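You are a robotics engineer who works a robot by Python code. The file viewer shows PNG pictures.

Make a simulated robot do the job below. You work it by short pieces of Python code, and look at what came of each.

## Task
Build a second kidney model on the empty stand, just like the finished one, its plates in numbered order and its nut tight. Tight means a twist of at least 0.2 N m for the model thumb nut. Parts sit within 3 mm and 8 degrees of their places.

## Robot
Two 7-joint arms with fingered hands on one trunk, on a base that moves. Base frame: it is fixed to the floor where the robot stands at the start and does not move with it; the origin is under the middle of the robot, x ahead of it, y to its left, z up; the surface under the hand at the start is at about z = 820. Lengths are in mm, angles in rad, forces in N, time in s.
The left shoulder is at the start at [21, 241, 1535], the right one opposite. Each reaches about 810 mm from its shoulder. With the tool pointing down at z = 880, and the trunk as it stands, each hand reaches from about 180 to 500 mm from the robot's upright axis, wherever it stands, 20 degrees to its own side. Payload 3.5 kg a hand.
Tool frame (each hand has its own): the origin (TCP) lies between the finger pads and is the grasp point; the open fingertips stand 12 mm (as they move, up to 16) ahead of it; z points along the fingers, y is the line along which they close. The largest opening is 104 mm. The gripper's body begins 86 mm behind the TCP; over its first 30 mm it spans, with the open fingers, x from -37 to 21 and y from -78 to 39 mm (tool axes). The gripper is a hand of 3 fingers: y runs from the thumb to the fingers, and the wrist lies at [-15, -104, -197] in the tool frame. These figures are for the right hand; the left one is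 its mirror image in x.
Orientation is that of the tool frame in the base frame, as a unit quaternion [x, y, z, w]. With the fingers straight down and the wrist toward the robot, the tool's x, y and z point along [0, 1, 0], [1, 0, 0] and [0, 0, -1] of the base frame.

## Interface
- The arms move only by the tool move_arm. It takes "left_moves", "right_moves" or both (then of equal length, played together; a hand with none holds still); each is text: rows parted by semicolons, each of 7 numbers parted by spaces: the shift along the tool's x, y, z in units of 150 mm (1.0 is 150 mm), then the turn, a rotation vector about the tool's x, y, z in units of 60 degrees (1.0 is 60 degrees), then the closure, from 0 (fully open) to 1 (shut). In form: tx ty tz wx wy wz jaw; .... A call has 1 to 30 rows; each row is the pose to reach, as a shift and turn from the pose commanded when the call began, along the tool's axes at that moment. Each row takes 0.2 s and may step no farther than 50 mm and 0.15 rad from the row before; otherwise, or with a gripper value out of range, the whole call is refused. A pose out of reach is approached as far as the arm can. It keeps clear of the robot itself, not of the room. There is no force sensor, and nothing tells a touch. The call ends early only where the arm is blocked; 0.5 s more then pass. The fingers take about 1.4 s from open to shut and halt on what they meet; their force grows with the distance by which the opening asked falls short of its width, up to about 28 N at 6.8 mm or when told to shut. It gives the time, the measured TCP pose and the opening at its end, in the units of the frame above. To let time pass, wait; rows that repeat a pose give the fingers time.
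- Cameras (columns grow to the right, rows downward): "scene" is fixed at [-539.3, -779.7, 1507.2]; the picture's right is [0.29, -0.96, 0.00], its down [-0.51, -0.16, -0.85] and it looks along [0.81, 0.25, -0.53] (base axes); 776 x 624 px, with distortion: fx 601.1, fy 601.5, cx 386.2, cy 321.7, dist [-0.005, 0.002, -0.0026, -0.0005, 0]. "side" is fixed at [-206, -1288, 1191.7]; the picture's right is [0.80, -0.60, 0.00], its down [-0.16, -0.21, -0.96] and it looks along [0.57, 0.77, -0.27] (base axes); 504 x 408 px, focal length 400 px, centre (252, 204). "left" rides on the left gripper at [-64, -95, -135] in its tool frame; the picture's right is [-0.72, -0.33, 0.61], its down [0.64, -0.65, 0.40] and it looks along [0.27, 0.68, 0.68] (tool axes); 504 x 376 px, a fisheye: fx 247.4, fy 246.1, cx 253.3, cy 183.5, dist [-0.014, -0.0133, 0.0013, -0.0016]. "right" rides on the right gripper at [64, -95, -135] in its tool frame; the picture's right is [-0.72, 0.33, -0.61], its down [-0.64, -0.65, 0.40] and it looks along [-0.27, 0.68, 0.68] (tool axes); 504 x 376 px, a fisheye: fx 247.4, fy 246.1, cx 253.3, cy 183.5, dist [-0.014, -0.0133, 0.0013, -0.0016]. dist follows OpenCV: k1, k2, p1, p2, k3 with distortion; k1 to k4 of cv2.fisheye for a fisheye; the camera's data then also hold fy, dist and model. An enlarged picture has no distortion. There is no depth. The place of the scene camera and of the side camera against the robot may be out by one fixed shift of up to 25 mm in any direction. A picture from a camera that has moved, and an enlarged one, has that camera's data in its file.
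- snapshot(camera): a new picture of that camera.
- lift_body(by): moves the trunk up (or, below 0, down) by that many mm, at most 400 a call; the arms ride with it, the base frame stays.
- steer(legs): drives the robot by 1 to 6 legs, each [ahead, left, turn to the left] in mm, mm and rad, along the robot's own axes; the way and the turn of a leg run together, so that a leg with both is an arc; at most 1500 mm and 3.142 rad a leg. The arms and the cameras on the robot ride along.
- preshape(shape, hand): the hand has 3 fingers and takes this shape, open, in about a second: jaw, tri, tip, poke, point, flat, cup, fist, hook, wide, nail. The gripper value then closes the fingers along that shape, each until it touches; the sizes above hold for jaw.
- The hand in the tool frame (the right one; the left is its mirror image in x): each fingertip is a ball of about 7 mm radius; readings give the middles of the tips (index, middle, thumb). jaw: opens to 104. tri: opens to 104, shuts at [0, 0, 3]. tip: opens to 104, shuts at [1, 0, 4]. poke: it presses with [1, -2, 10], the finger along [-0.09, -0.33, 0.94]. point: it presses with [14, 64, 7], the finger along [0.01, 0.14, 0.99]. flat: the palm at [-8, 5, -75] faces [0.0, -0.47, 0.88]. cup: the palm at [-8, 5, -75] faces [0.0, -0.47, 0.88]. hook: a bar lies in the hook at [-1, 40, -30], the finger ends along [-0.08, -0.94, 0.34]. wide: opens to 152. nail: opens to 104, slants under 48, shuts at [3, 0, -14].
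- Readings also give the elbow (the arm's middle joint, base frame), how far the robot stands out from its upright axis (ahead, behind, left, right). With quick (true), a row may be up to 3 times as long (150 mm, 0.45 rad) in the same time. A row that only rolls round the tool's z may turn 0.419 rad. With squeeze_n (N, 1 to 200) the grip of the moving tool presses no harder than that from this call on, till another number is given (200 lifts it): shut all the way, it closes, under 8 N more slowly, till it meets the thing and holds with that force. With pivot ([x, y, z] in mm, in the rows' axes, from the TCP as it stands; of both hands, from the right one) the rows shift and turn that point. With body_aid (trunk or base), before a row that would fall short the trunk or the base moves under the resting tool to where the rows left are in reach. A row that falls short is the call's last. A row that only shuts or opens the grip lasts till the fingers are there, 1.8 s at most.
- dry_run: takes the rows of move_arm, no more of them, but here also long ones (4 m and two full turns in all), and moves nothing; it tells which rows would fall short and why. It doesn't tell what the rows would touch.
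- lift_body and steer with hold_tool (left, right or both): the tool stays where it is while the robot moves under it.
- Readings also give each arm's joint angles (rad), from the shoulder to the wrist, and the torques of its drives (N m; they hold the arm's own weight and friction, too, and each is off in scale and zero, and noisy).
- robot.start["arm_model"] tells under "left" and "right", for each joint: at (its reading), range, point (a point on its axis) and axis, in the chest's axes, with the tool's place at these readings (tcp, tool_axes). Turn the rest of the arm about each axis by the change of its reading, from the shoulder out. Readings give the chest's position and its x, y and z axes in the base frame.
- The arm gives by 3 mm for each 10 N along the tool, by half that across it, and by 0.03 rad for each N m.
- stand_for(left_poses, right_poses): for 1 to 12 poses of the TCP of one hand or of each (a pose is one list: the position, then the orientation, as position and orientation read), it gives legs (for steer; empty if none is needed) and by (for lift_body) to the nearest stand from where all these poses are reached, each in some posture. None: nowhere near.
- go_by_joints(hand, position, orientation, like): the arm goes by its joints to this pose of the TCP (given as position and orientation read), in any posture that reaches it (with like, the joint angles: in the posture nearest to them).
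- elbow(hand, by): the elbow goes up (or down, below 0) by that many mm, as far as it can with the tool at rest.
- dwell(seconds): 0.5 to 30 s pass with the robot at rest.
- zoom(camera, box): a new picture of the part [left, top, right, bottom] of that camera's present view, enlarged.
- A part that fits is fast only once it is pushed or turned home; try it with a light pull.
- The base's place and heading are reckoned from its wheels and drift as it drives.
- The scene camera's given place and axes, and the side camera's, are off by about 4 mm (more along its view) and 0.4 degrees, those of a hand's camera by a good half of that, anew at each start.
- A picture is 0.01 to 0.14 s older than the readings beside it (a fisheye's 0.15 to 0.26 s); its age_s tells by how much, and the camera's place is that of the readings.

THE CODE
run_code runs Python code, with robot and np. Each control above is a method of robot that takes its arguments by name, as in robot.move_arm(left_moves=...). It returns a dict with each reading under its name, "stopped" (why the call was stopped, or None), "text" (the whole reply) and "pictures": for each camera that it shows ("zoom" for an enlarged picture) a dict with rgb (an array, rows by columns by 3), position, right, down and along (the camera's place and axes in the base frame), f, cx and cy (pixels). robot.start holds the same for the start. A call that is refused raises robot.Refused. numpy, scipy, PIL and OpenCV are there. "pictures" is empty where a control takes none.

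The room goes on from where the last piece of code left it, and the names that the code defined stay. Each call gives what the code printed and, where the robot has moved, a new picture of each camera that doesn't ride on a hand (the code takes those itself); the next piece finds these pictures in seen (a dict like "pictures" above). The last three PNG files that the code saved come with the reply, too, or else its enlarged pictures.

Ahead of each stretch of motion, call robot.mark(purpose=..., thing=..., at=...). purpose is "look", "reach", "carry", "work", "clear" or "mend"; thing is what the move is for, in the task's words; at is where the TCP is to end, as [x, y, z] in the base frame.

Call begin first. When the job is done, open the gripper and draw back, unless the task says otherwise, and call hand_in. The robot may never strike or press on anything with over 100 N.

Request:
begin()

```text
The code runs in /workdir/runs/start0.
time_s: 0.0
left_position: [279.2, -46.2, 1065.3]
left_orientation: [0.707, 0.707, 0.0, 0.0]
left_finger_gap: 103.6
left_shape: jaw
left_fingertips: [[-5.8, 57.8, 2.5], [10.4, 59.3, 3.5], [-0.5, -59.7, 1.8]]
left_joint angles: [0.148, 0.052, -1.194, 1.758, -0.445, -1.518, 1.176]
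left_joint torques: [4.53, -4.71, 0.76, 4.2, -0.49, 0.28, -0.01]
left_elbow: [74.9, 228.4, 1237.1]
right_position: [357.7, -384.1, 1052.4]
right_orientation: [0.707, 0.707, 0.0, -0.001]
right_finger_gap: 103.7
right_shape: jaw
right_fingertips: [[6.2, 56.9, 3.1], [-10.8, 58.9, 4.1], [0.2, -59.9, 1.8]]
right_joint angles: [-0.29, 0.723, -0.056, 1.822, 0.497, -0.808, 0.286]
right_joint torques: [3.42, 6.99, 4.57, 4.07, -0.04, 0.59, -0.03]
right_elbow: [-20.6, -440.5, 1308.1]
trunk travel left (down, up): [-629.0, 125.0]
robot x, y, heading: [-0.4, 0.8, -0.001]
stands out: [434.0, 240.0, 304.0, 509.0]
chest position: [0.9, 0.2, 1535.1]
chest axes: [[1.0, 0.0, -0.0033], [0.0, 1.0, 0.0], [0.0033, 0.0, 1.0]]
at 0 s; pictures: scene, side
```

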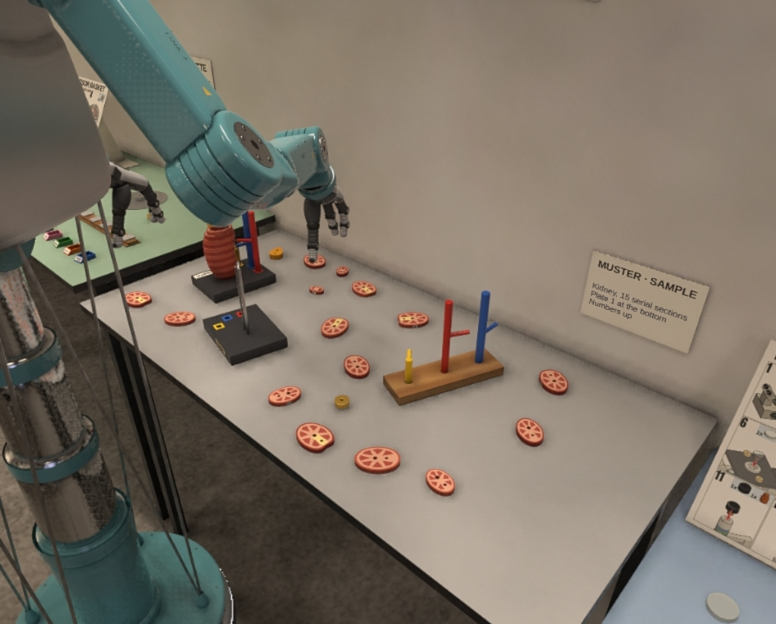

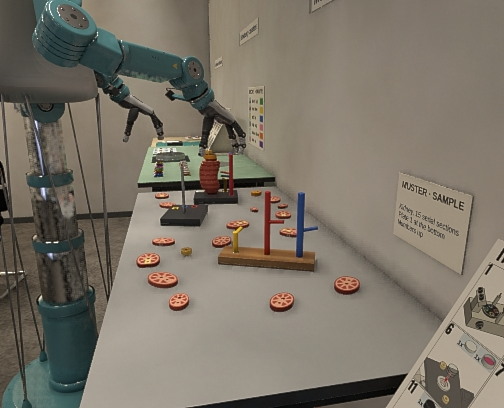

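```python
from PIL import Image
import cv2, os
print(os.getcwd())
print(robot.start.keys())
print(robot.start['arm_model'])
def save(p,name,scale=1):
    im=Image.fromarray(p['rgb'])
    if scale!=1: im=im.resize((int(im.width*scale),int(im.height*scale)),Image.LANCZOS)
    im.save(name)
L0=robot.snapshot(camera='left')['pictures']['left']
R0=robot.snapshot(camera='right')['pictures']['right']
print({k:v for k,v in L0.items() if k!='rgb'})
save(L0,'L0.png',2);save(R0,'R0.png',2)
z=robot.zoom(camera='scene',box=[150,180,330,380])
print(z['text'])
p=z['pictures']['zoom']; print({k:v for k,v in p.items() if k!='rgb'}, p['rgb'].shape)
save(p,'z1.png')
```

```text
/workdir/runs/start0
dict_keys(['stopped', 'text', 'time_s', 'left_position', 'left_orientation', 'left_finger_gap', 'left_shape', 'left_fingertips', 'left_joint angles', 'left_joint torques', 'left_elbow', 'right_position', 'right_orientation', 'right_finger_gap', 'right_shape', 'right_fingertips', 'right_joint angles', 'right_joint torques', 'right_elbow', 'trunk travel left (down, up)', 'robot x, y, heading', 'stands out', 'chest position', 'chest axes', 'pictures', 'arm_model'])
{'left': {'at': [0.148, 0.05149, -1.19398, 1.75755, -0.44488, -1.51861, 1.17635], 'range': [[-1.15192, 2.96706], [-0.40143, 2.56563], [-2.56563, 2.56563], [0.03491, 2.51327], [-2.86234, 2.86234], [-2.00713, 2.00713], [-3.00197, 3.00197]], 'point': [[20.0, 173.5, 0.0], [20.0, 240.5, 0.0], [33.3, 245.2, -89.4], [75.1, 229.4, -297.7], [111.3, 143.7, -308.6], [175.1, -30.8, -272.6], [208.3, -30.8, -316.4]], 'axis': [[0.0, -1.0, 0.0], [0.9891, 0.0, 0.1475], [-0.1473, -0.0515, 0.9877], [-0.9169, -0.3675, -0.1559], [-0.3372, 0.922, -0.1901], [-0.7357, -0.3841, -0.5578], [-0.6042, 0.0, 0.7969]], 'slides': [False, False, False, False, False, False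, False], 'tcp': [280.1, -45.9, -469.6], 'tool_axes': [[0.0002, 1.0, 0.0002], [1.0, -0.0002, 0.0029], [0.0029, 0.0002, -1.0]]}, 'right': {'at': [-0.29007, 0.72222, -0.05603, 1.8223, 0.49707, -0.80756, 0.28676], 'range': [[-1.15192, 2.96706], [-0.40143, 2.56563], [-2.56563, 2.56563], [0.03491, 2.51327], [-2.86234, 2.86234], [-2.00713, 2.00713], [-3.00197, 3.00197]], 'point': [[20.0, -173.5, 0.0], [20.0, -240.5, 0.0], [0.6, -300.3, -65.1], [-17.5, -438.7, -226.1], [69.6, -438.5, -260.1], [253.2, -399.7, -285.1], [286.5, -399.7, -329.0]], 'axis': [[0.0, -1.0, 0.0], [-0.9582, 0.0, 0.286], [-0.2146, -0.661, -0.719], [0.2424, -0.7492, 0.6164], [0.9698, 0.2051, -0.132], [0.2262, -0.9588, 0.1717], [0.6044, -0.0001, -0.7967]], 'slides': [False, False, False, False, False, False, False], 'tcp': [358.3, -384.6, -482.1], 'tool_axes': [[-0.0008, 1.0, -0.0007], [1.0, 0.0008, 0.0032], [0.0032, -0.0007, -1.0]]}}
{'position': array([ 185. , -109.4, 1200.4]), 'right': array([-0.3263, -0.7195, -0.613 ]), 'down': array([-0.6544,  0.6399, -0.4028]), 'along': array([ 0.6822,  0.2698, -0.6796]), 'f': 247.4, 'cx': 253.3, 'cy': 183.5, 'fy': 246.1, 'dist': array([-0.014 , -0.0133,  0.0013, -0.0016]), 'model': 'fisheye', 'age_s': 0.229}
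3.14 times; it has an f, cx and cy of its own
{'position': array([-539.3, -779.7, 1507.2]), 'right': array([ 0.2943, -0.9557,  0.    ]), 'down': array([-0.51  , -0.157 , -0.8457]), 'along': array([ 0.8083,  0.2489, -0.5337]), 'f': 1889.6, 'cx': 847.6, 'cy': 444.3, 'age_s': 0.072} (628, 776, 3)
at 0 s; pictures: L0.png, R0.png, z1.png
```

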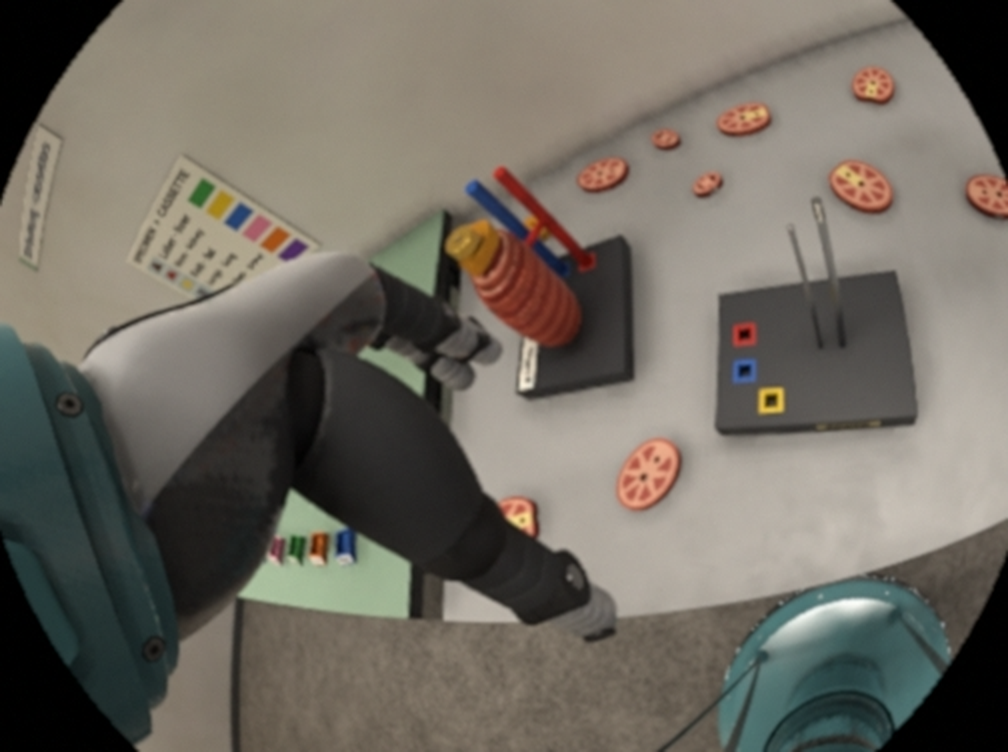

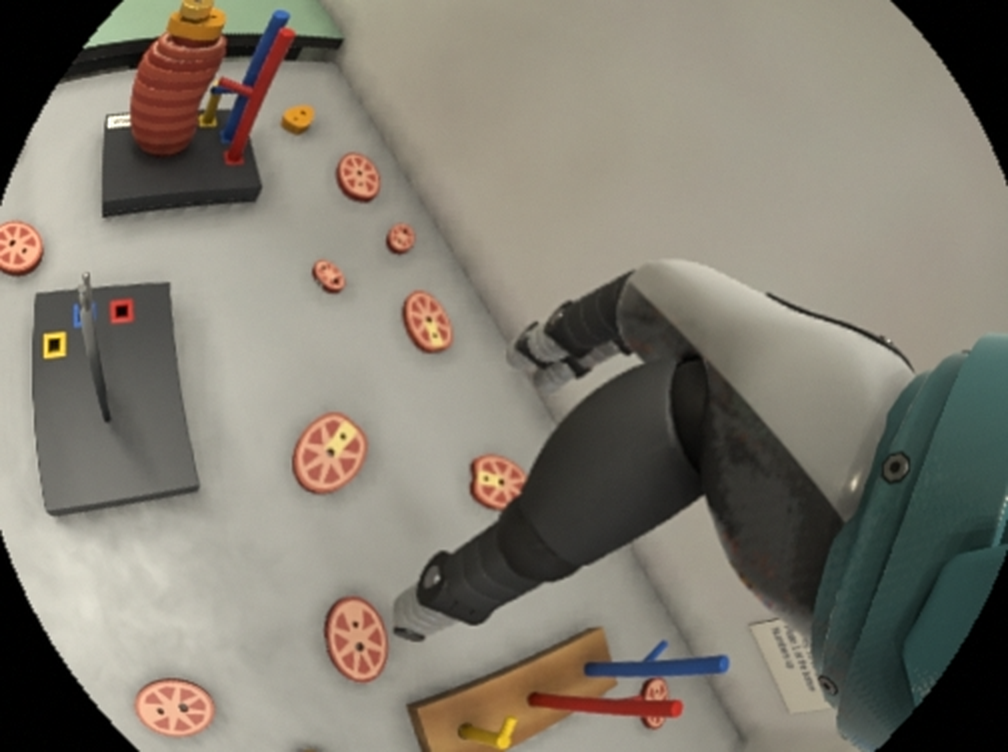

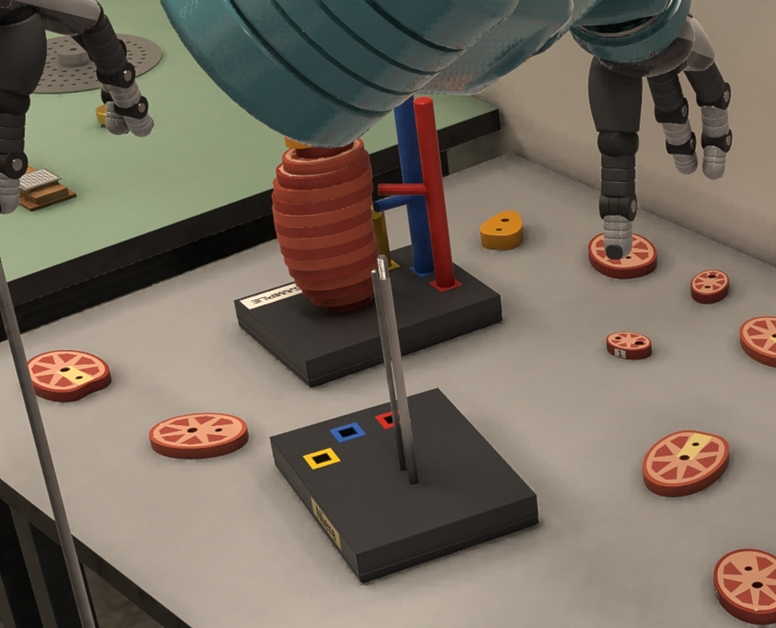

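```python
def zm(cam,box,name=None):
    z=robot.zoom(camera=cam,box=list(box)); p=z['pictures']['zoom']
    if name: save(p,name)
    return p
a=zm('scene',[570,235,720,360],'a.png')
b=zm('side',[150,130,260,230],'b.png')
c=zm('side',[205,180,330,280],'c.png')
print(b['rgb'].shape,c['rgb'].shape)
```

```text
(408, 504, 3) (408, 504, 3)
at 0 s; pictures: a.png, b.png, c.png
```

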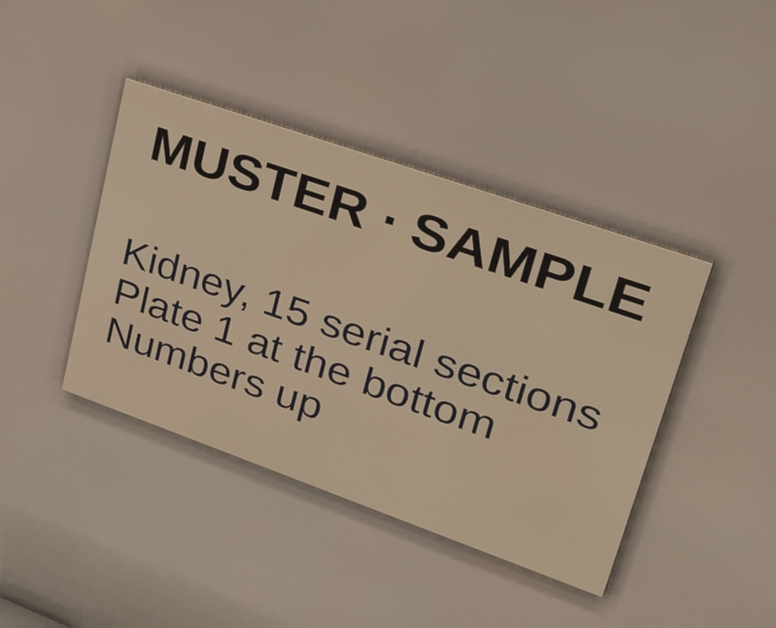

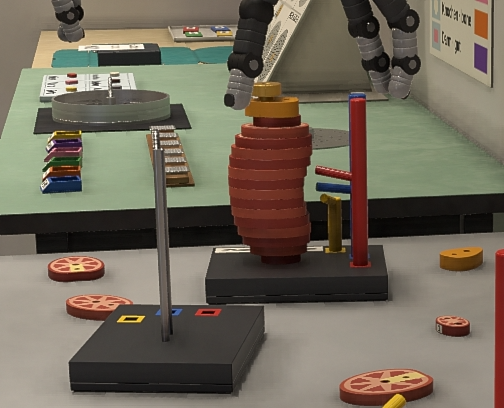

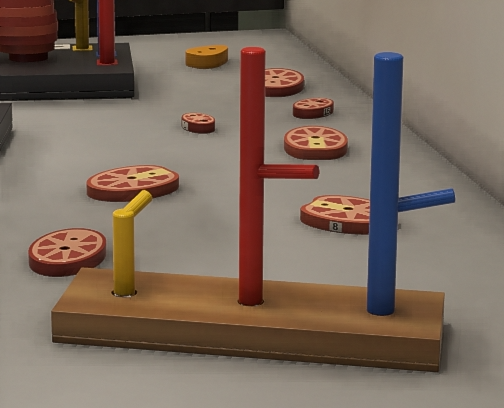

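```python
S0=robot.start['pictures']['scene']; D0=robot.start['pictures']['side']
def ray(p,u,v):
    f=p['f'];fy=p.get('fy',f)
    x=(u-p['cx'])/f;y=(v-p['cy'])/fy
    if p.get('model')=='fisheye':
        k=p['dist'];td=np.hypot(x,y);t=td
        for i in range(20):
            t=td/(1+k[0]*t**2+k[1]*t**4+k[2]*t**6+k[3]*t**8)
        d=np.array([x/td*np.sin(t),y/td*np.sin(t),np.cos(t)]) if td>1e-9 else np.array([0,0,1.])
    elif 'dist' in p and p['dist'] is not None:
        K=np.array([[f,0,p['cx']],[0,fy,p['cy']],[0,0,1]])
        q=cv2.undistortPoints(np.array([[[u,v]]],float),K,np.array(p['dist'],float))[0,0]
        d=np.array([q[0],q[1],1.])
    else: d=np.array([x,y,1.])
    r=d[0]*np.array(p['right'])+d[1]*np.array(p['down'])+d[2]*np.array(p['along'])
    return np.array(p['position'],float), r/np.linalg.norm(r)
def onz(p,u,v,z):
    o,r=ray(p,u,v); return o+r*(z-o[2])/r[2]
def proj(p,X):
    X=np.atleast_2d(np.array(X,float))-np.array(p['position'])
    M=np.linalg.inv(np.array([p['right'],p['down'],p['along']]).T)
    c=X@M.T
    f=p['f'];fy=p.get('fy',f)
    if p.get('model')=='fisheye':
        k=p['dist'];r=np.hypot(c[:,0],c[:,1]);t=np.arctan2(r,c[:,2])
        td=t*(1+k[0]*t**2+k[1]*t**4+k[2]*t**6+k[3]*t**8)
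        x=c[:,0]/r*td;y=c[:,1]/r*td
    else:
        x=c[:,0]/c[:,2];y=c[:,1]/c[:,2]
        if 'dist' in p and p['dist'] is not None:
            k1,k2,p1,p2,k3=p['dist'];r2=x*x+y*y;g=1+k1*r2+k2*r2**2+k3*r2**3
            x,y=x*g+2*p1*x*y+p2*(r2+2*x*x), y*g+p1*(r2+2*y*y)+2*p2*x*y
    return np.stack([x*f+p['cx'],y*fy+p['cy']],1).squeeze()
def tri(obs):
    A=np.zeros((3,3));b=np.zeros(3);rs=[]
    for p,u,v in obs:
        o,r=ray(p,u,v);M=np.eye(3)-np.outer(r,r);A+=M;b+=M@o;rs.append((o,M))
    X=np.linalg.solve(A,b)
    return X,[round(float(np.linalg.norm(M@(X-o))),1) for o,M in rs]
np.set_printoptions(precision=1,suppress=True,linewidth=150)
px={'A':(138,298),'B':(180,318),'C':(315,260),'D':(342,270),'E':(317,289),'F':(364,288),'G':(335,326),'H':(413,318),'I':(357,365),'J':(285,395),'K':(315,435),'L':(377,458),'M':(440,480),'N':(530,430),'O':(553,380),'cap':(277,251),'nut':(342,400)}
PL={}
for k,(u,v) in px.items():
    PL[k]=onz(S0,u,v,829);print(k,PL[k])
from PIL import ImageDraw
def sheet(ims,name,cols=4,labels=None):
    w=max(i.shape[1] for i in ims);h=max(i.shape[0] for i in ims)
    rows=(len(ims)+cols-1)//cols
    S=Image.new('RGB',(w*cols,h*rows))
    d=ImageDraw.Draw(S)
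    for n,i in enumerate(ims):
        S.paste(Image.fromarray(i),((n%cols)*w,(n//cols)*h))
        if labels: d.text(((n%cols)*w+4,(n//cols)*h+4),str(labels[n]),fill=(0,255,255))
    S.save(name)
def crop(p,X,half,out=380):
    u,v=proj(p,X)
    s=out/(2*half)
    M=np.array([[s,0,-(u-half)*s],[0,s,-(v-half*0.75)*s]])
    return cv2.warpAffine(p['rgb'],M,(out,int(out*0.75)),flags=cv2.INTER_CUBIC)
ZS={};ims=[]
for k,(u,v) in px.items():
    p=zm('scene',[u-64,v-52,u+64,v+52]);ZS[k]=p
    ims.append(crop(p,PL[k]-[0,0,3],p['f']*42/np.linalg.norm(PL[k]-p['position'])))
ks=list(px)
sheet(ims[:9],'a.png',3,ks[:9]);sheet(ims[9:],'b.png',3,ks[9:])
```

```text
A [417.8 100.1 829. ]
B [371.8 -38.8 829. ]
C [ 713.4 -206.1  829. ]
D [ 682.3 -290.4  829. ]
E [ 576.  -268.9  829. ]
F [ 612.5 -371.1  829. ]
G [ 440.2 -366.1  829. ]
H [ 518.8 -513.7  829. ]
I [ 324.4 -455.7  829. ]
J [ 202.3 -363.7  829. ]
K [ 123.1 -454.4  829. ]
L [ 103.6 -566.7  829. ]
M [  88.1 -670.6  829. ]
N [ 238.  -788.1  829. ]
O [ 386.1 -814.9  829. ]
cap [732.5 -91.6 829. ]
nut [ 219.2 -465.   829. ]
at 0 s; pictures: a.png, b.png
```

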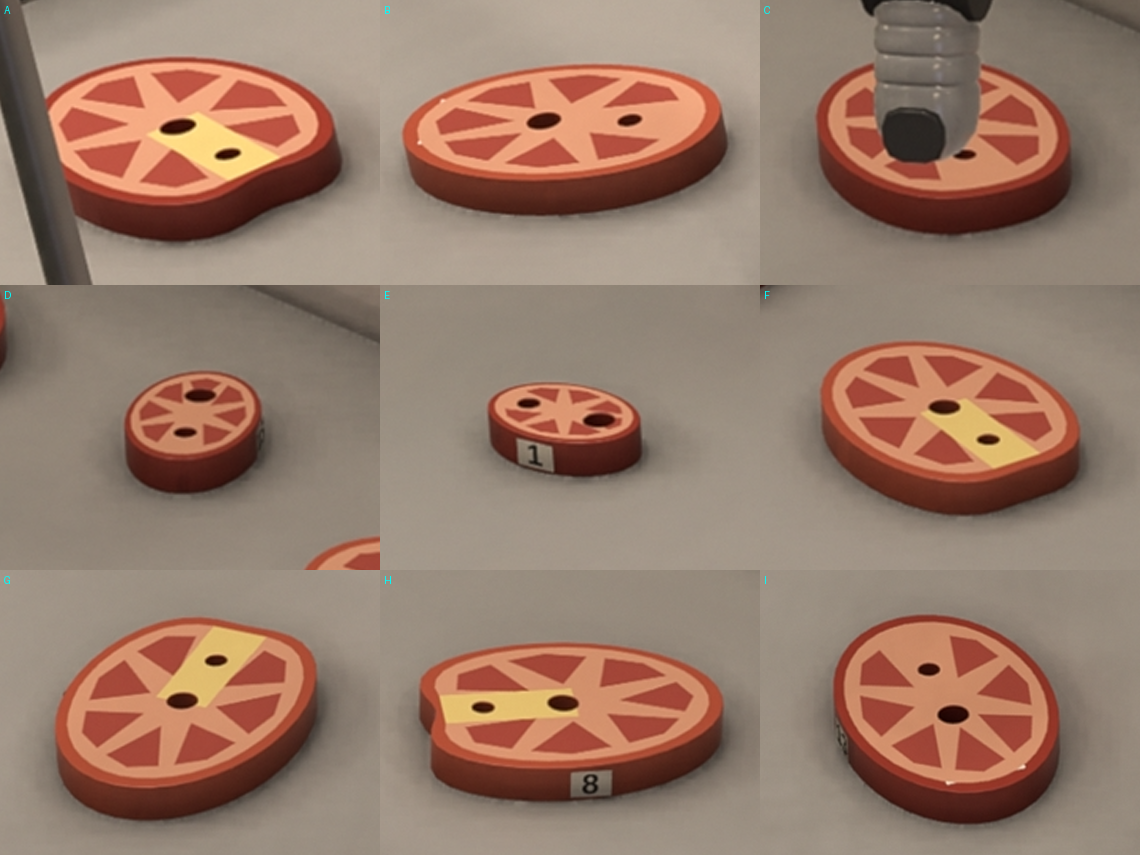

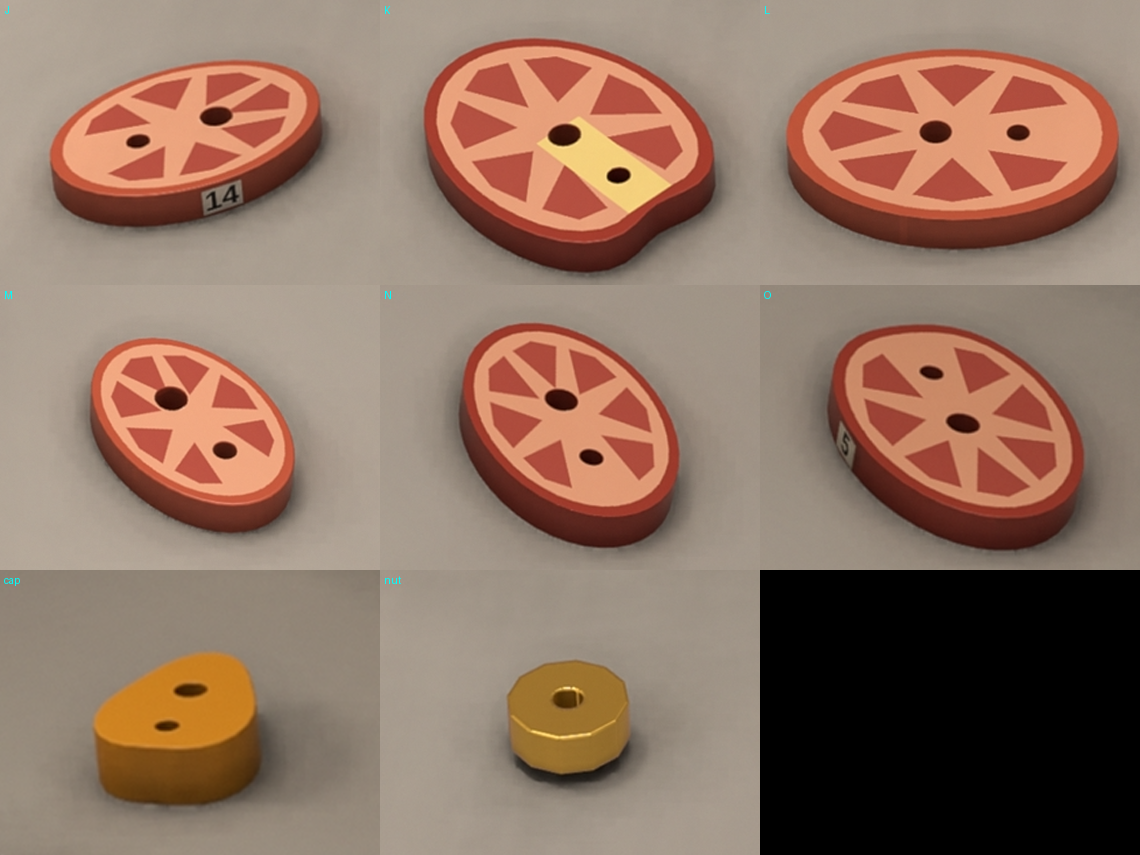

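```python
def zat(cam,p0,X,half=None,name=None):
    u,v=proj(p0,X);H,W=p0['rgb'].shape[:2]
    hw=W/12 if half is None else half; hh=hw*H/W
    if not(0<u<W and 0<v<H): return None
    l=min(max(u-hw,0),W-2*hw);t=min(max(v-hh,0),H-2*hh)
    return zm(cam,[int(l),int(t),int(l+2*hw),int(t+2*hh)],name)
ZD={};ZL={};ZR={}
for cam,p0,Z,nm in [('side',D0,ZD,'a.png'),('left',L0,ZL,'b.png'),('right',R0,ZR,'c.png')]:
    ims=[];lb=[]
    for k in px:
        try: p=zat(cam,p0,PL[k])
        except Exception as e: print(k,e);continue
        if p is None: continue
        Z[k]=p
        ims.append(crop(p,PL[k]-[0,0,3],p['f']*50/np.linalg.norm(PL[k]-p['position']),out=340));lb.append(k)
    sheet(ims,nm,4,lb)
print({k:v for k,v in ZL['B'].items() if k!='rgb'})
```

```text
{'position': array([ 185. , -109.4, 1200.4]), 'right': array([-0.3, -0.7, -0.6]), 'down': array([-0.7,  0.6, -0.4]), 'along': array([ 0.7,  0.3, -0.7]), 'f': 1287.2, 'cx': -139.6, 'cy': 6.8, 'age_s': 0.229}
at 0 s; pictures: a.png, b.png, c.png
```

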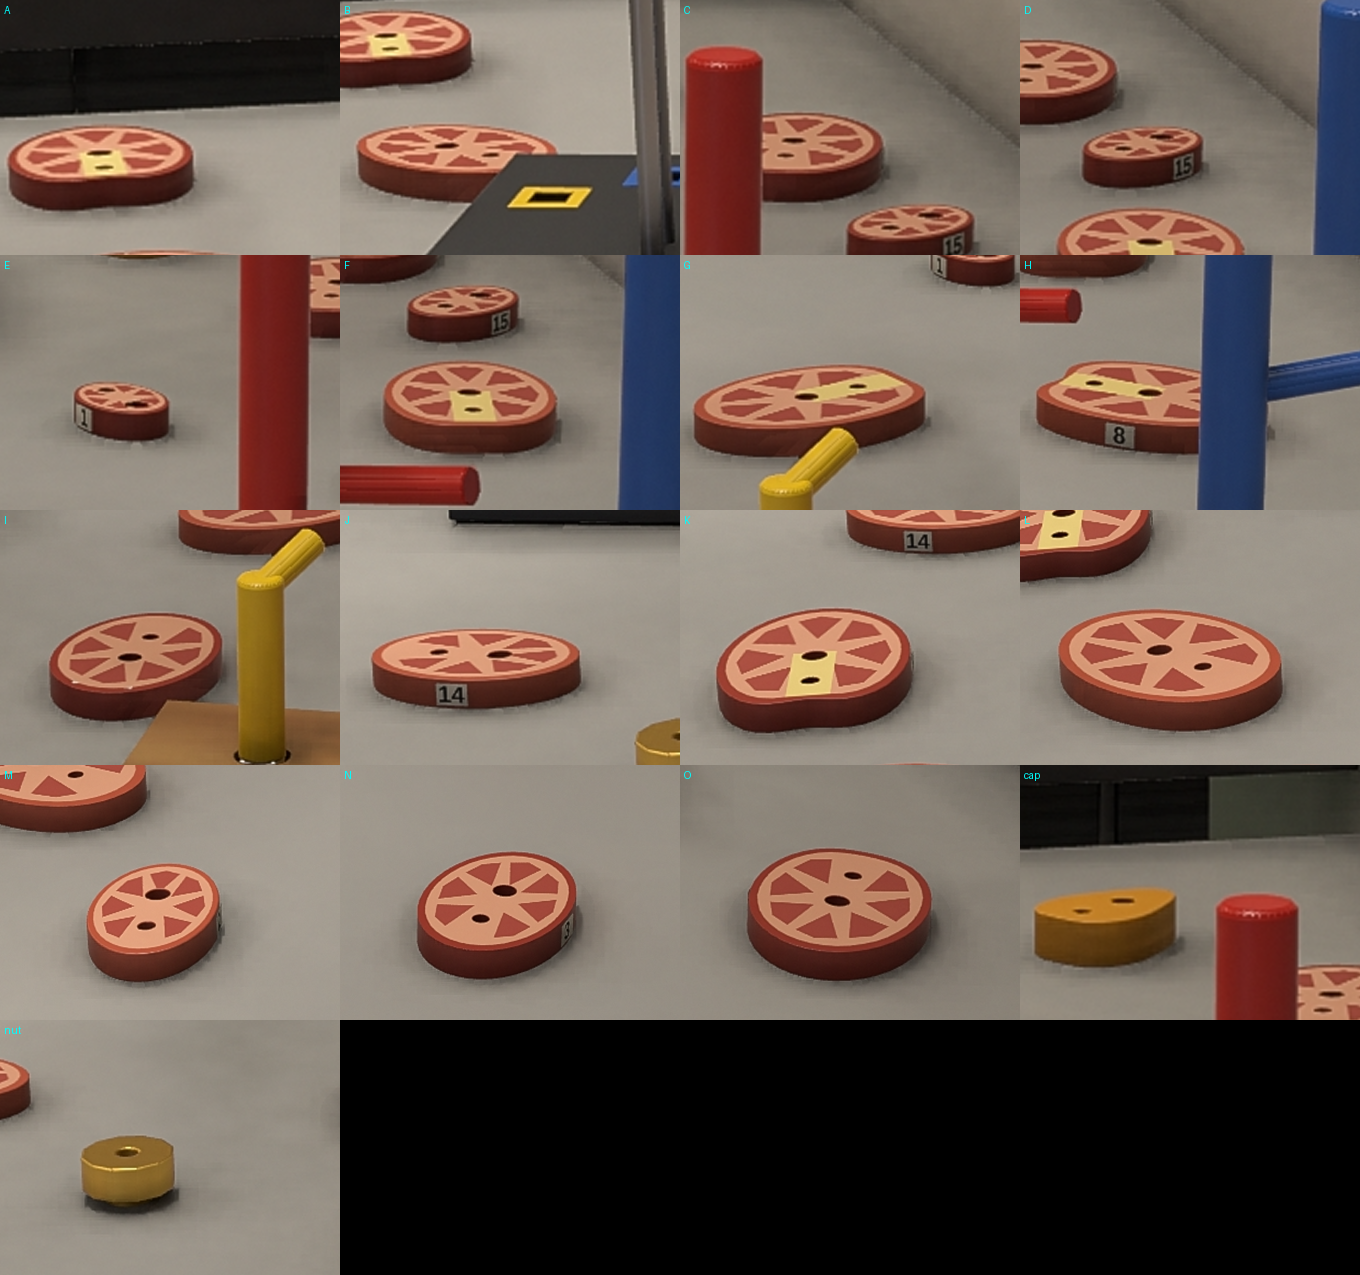

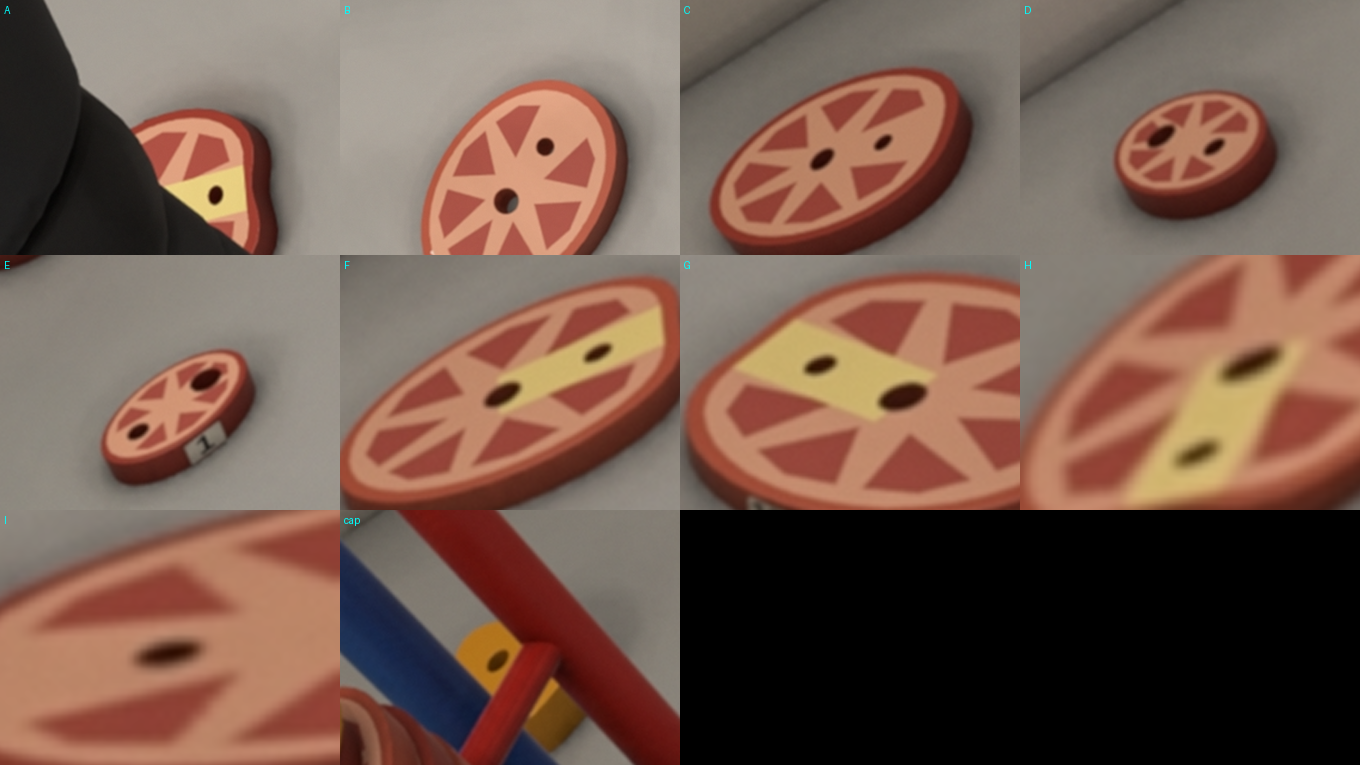

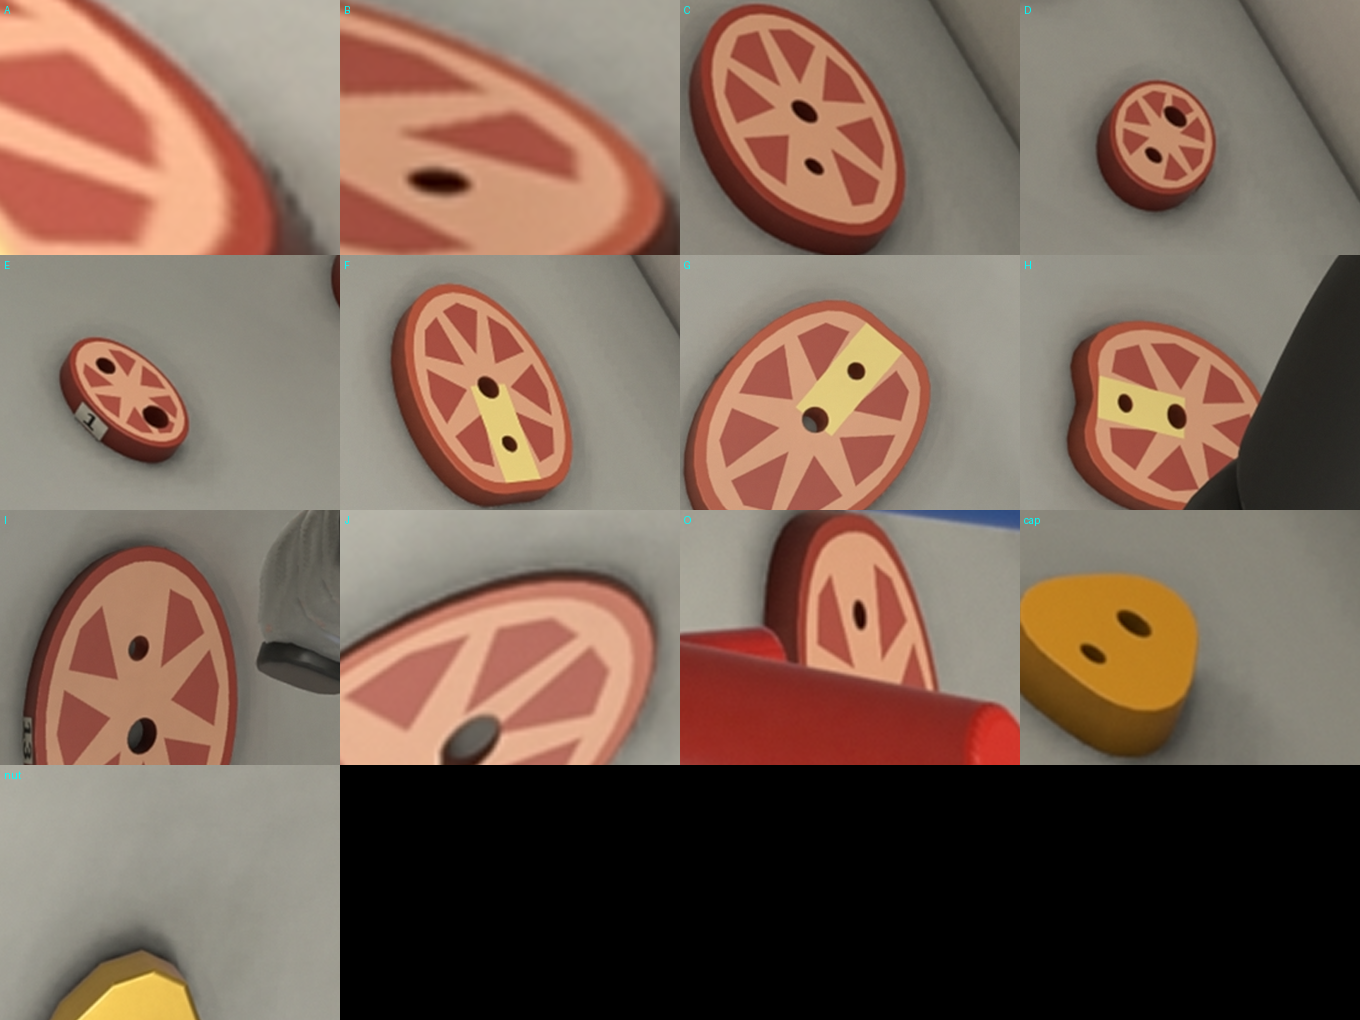

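```python
def virt(p,X,half,out=500,up=(0,0,1),aspect=1.0):
    # re-render picture p as a pinhole view aimed at X; half = half width in mm at X
    o=np.array(p['position'],float);a=np.array(X,float)-o;dist=np.linalg.norm(a);a/=dist
    r=np.cross(a,up);r/=np.linalg.norm(r);d=np.cross(a,r)
    f=out/2/half*dist;H=int(out*aspect)
    uu,vv=np.meshgrid(np.arange(out),np.arange(H))
    P=o+100*(((uu-out/2)/f)[...,None]*r+((vv-H/2)/f)[...,None]*d+a)
    q=proj(p,P.reshape(-1,3)).reshape(H,out,2).astype(np.float32)
    im=cv2.remap(p['rgb'],q[...,0],q[...,1],cv2.INTER_CUBIC)
    return dict(rgb=im,position=o,right=r,down=d,along=a,f=f,cx=out/2,cy=H/2)
def ortho(p,X,half,out=400):
    # top view on plane z=X[2]; picture up = +x, left = +y
    s=2*half/out
    uu,vv=np.meshgrid(np.arange(out),np.arange(out))
    P=np.stack([X[0]-(vv-out/2)*s,X[1]-(uu-out/2)*s,np.full(uu.shape,X[2])],-1)
    q=proj(p,P.reshape(-1,3)).reshape(out,out,2).astype(np.float32)
    return cv2.remap(p['rgb'],q[...,0],q[...,1],cv2.INTER_CUBIC)
rs=zm('scene',[180,240,309,344]); rd=zm('side',[143,150,227,218])
rl=zm('left',[365,90,449,153]); rr=zm('right',[5,120,89,183])
sheet([rs['rgb'],cv2.resize(rd['rgb'],None,fx=1.5,fy=1.5,interpolation=cv2.INTER_CUBIC),cv2.resize(rl['rgb'],None,fx=1.5,fy=1.5,interpolation=cv2.INTER_CUBIC),cv2.resize(rr['rgb'],None,fx=1.5,fy=1.5,interpolation=cv2.INTER_CUBIC)],'a.png',2)
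sl=zm('left',[215,75,325,205]); sr=zm('right',[45,0,155,110])
sheet([cv2.resize(sl['rgb'],None,fx=1.5,fy=1.5,interpolation=cv2.INTER_CUBIC),cv2.resize(sr['rgb'],None,fx=1.5,fy=1.5,interpolation=cv2.INTER_CUBIC)],'b.png',2)
sd=zm('side',[174,142,258,210]); save(sd,'c.png',2)
```

```text
at 0 s; pictures: a.png, b.png, c.png
```

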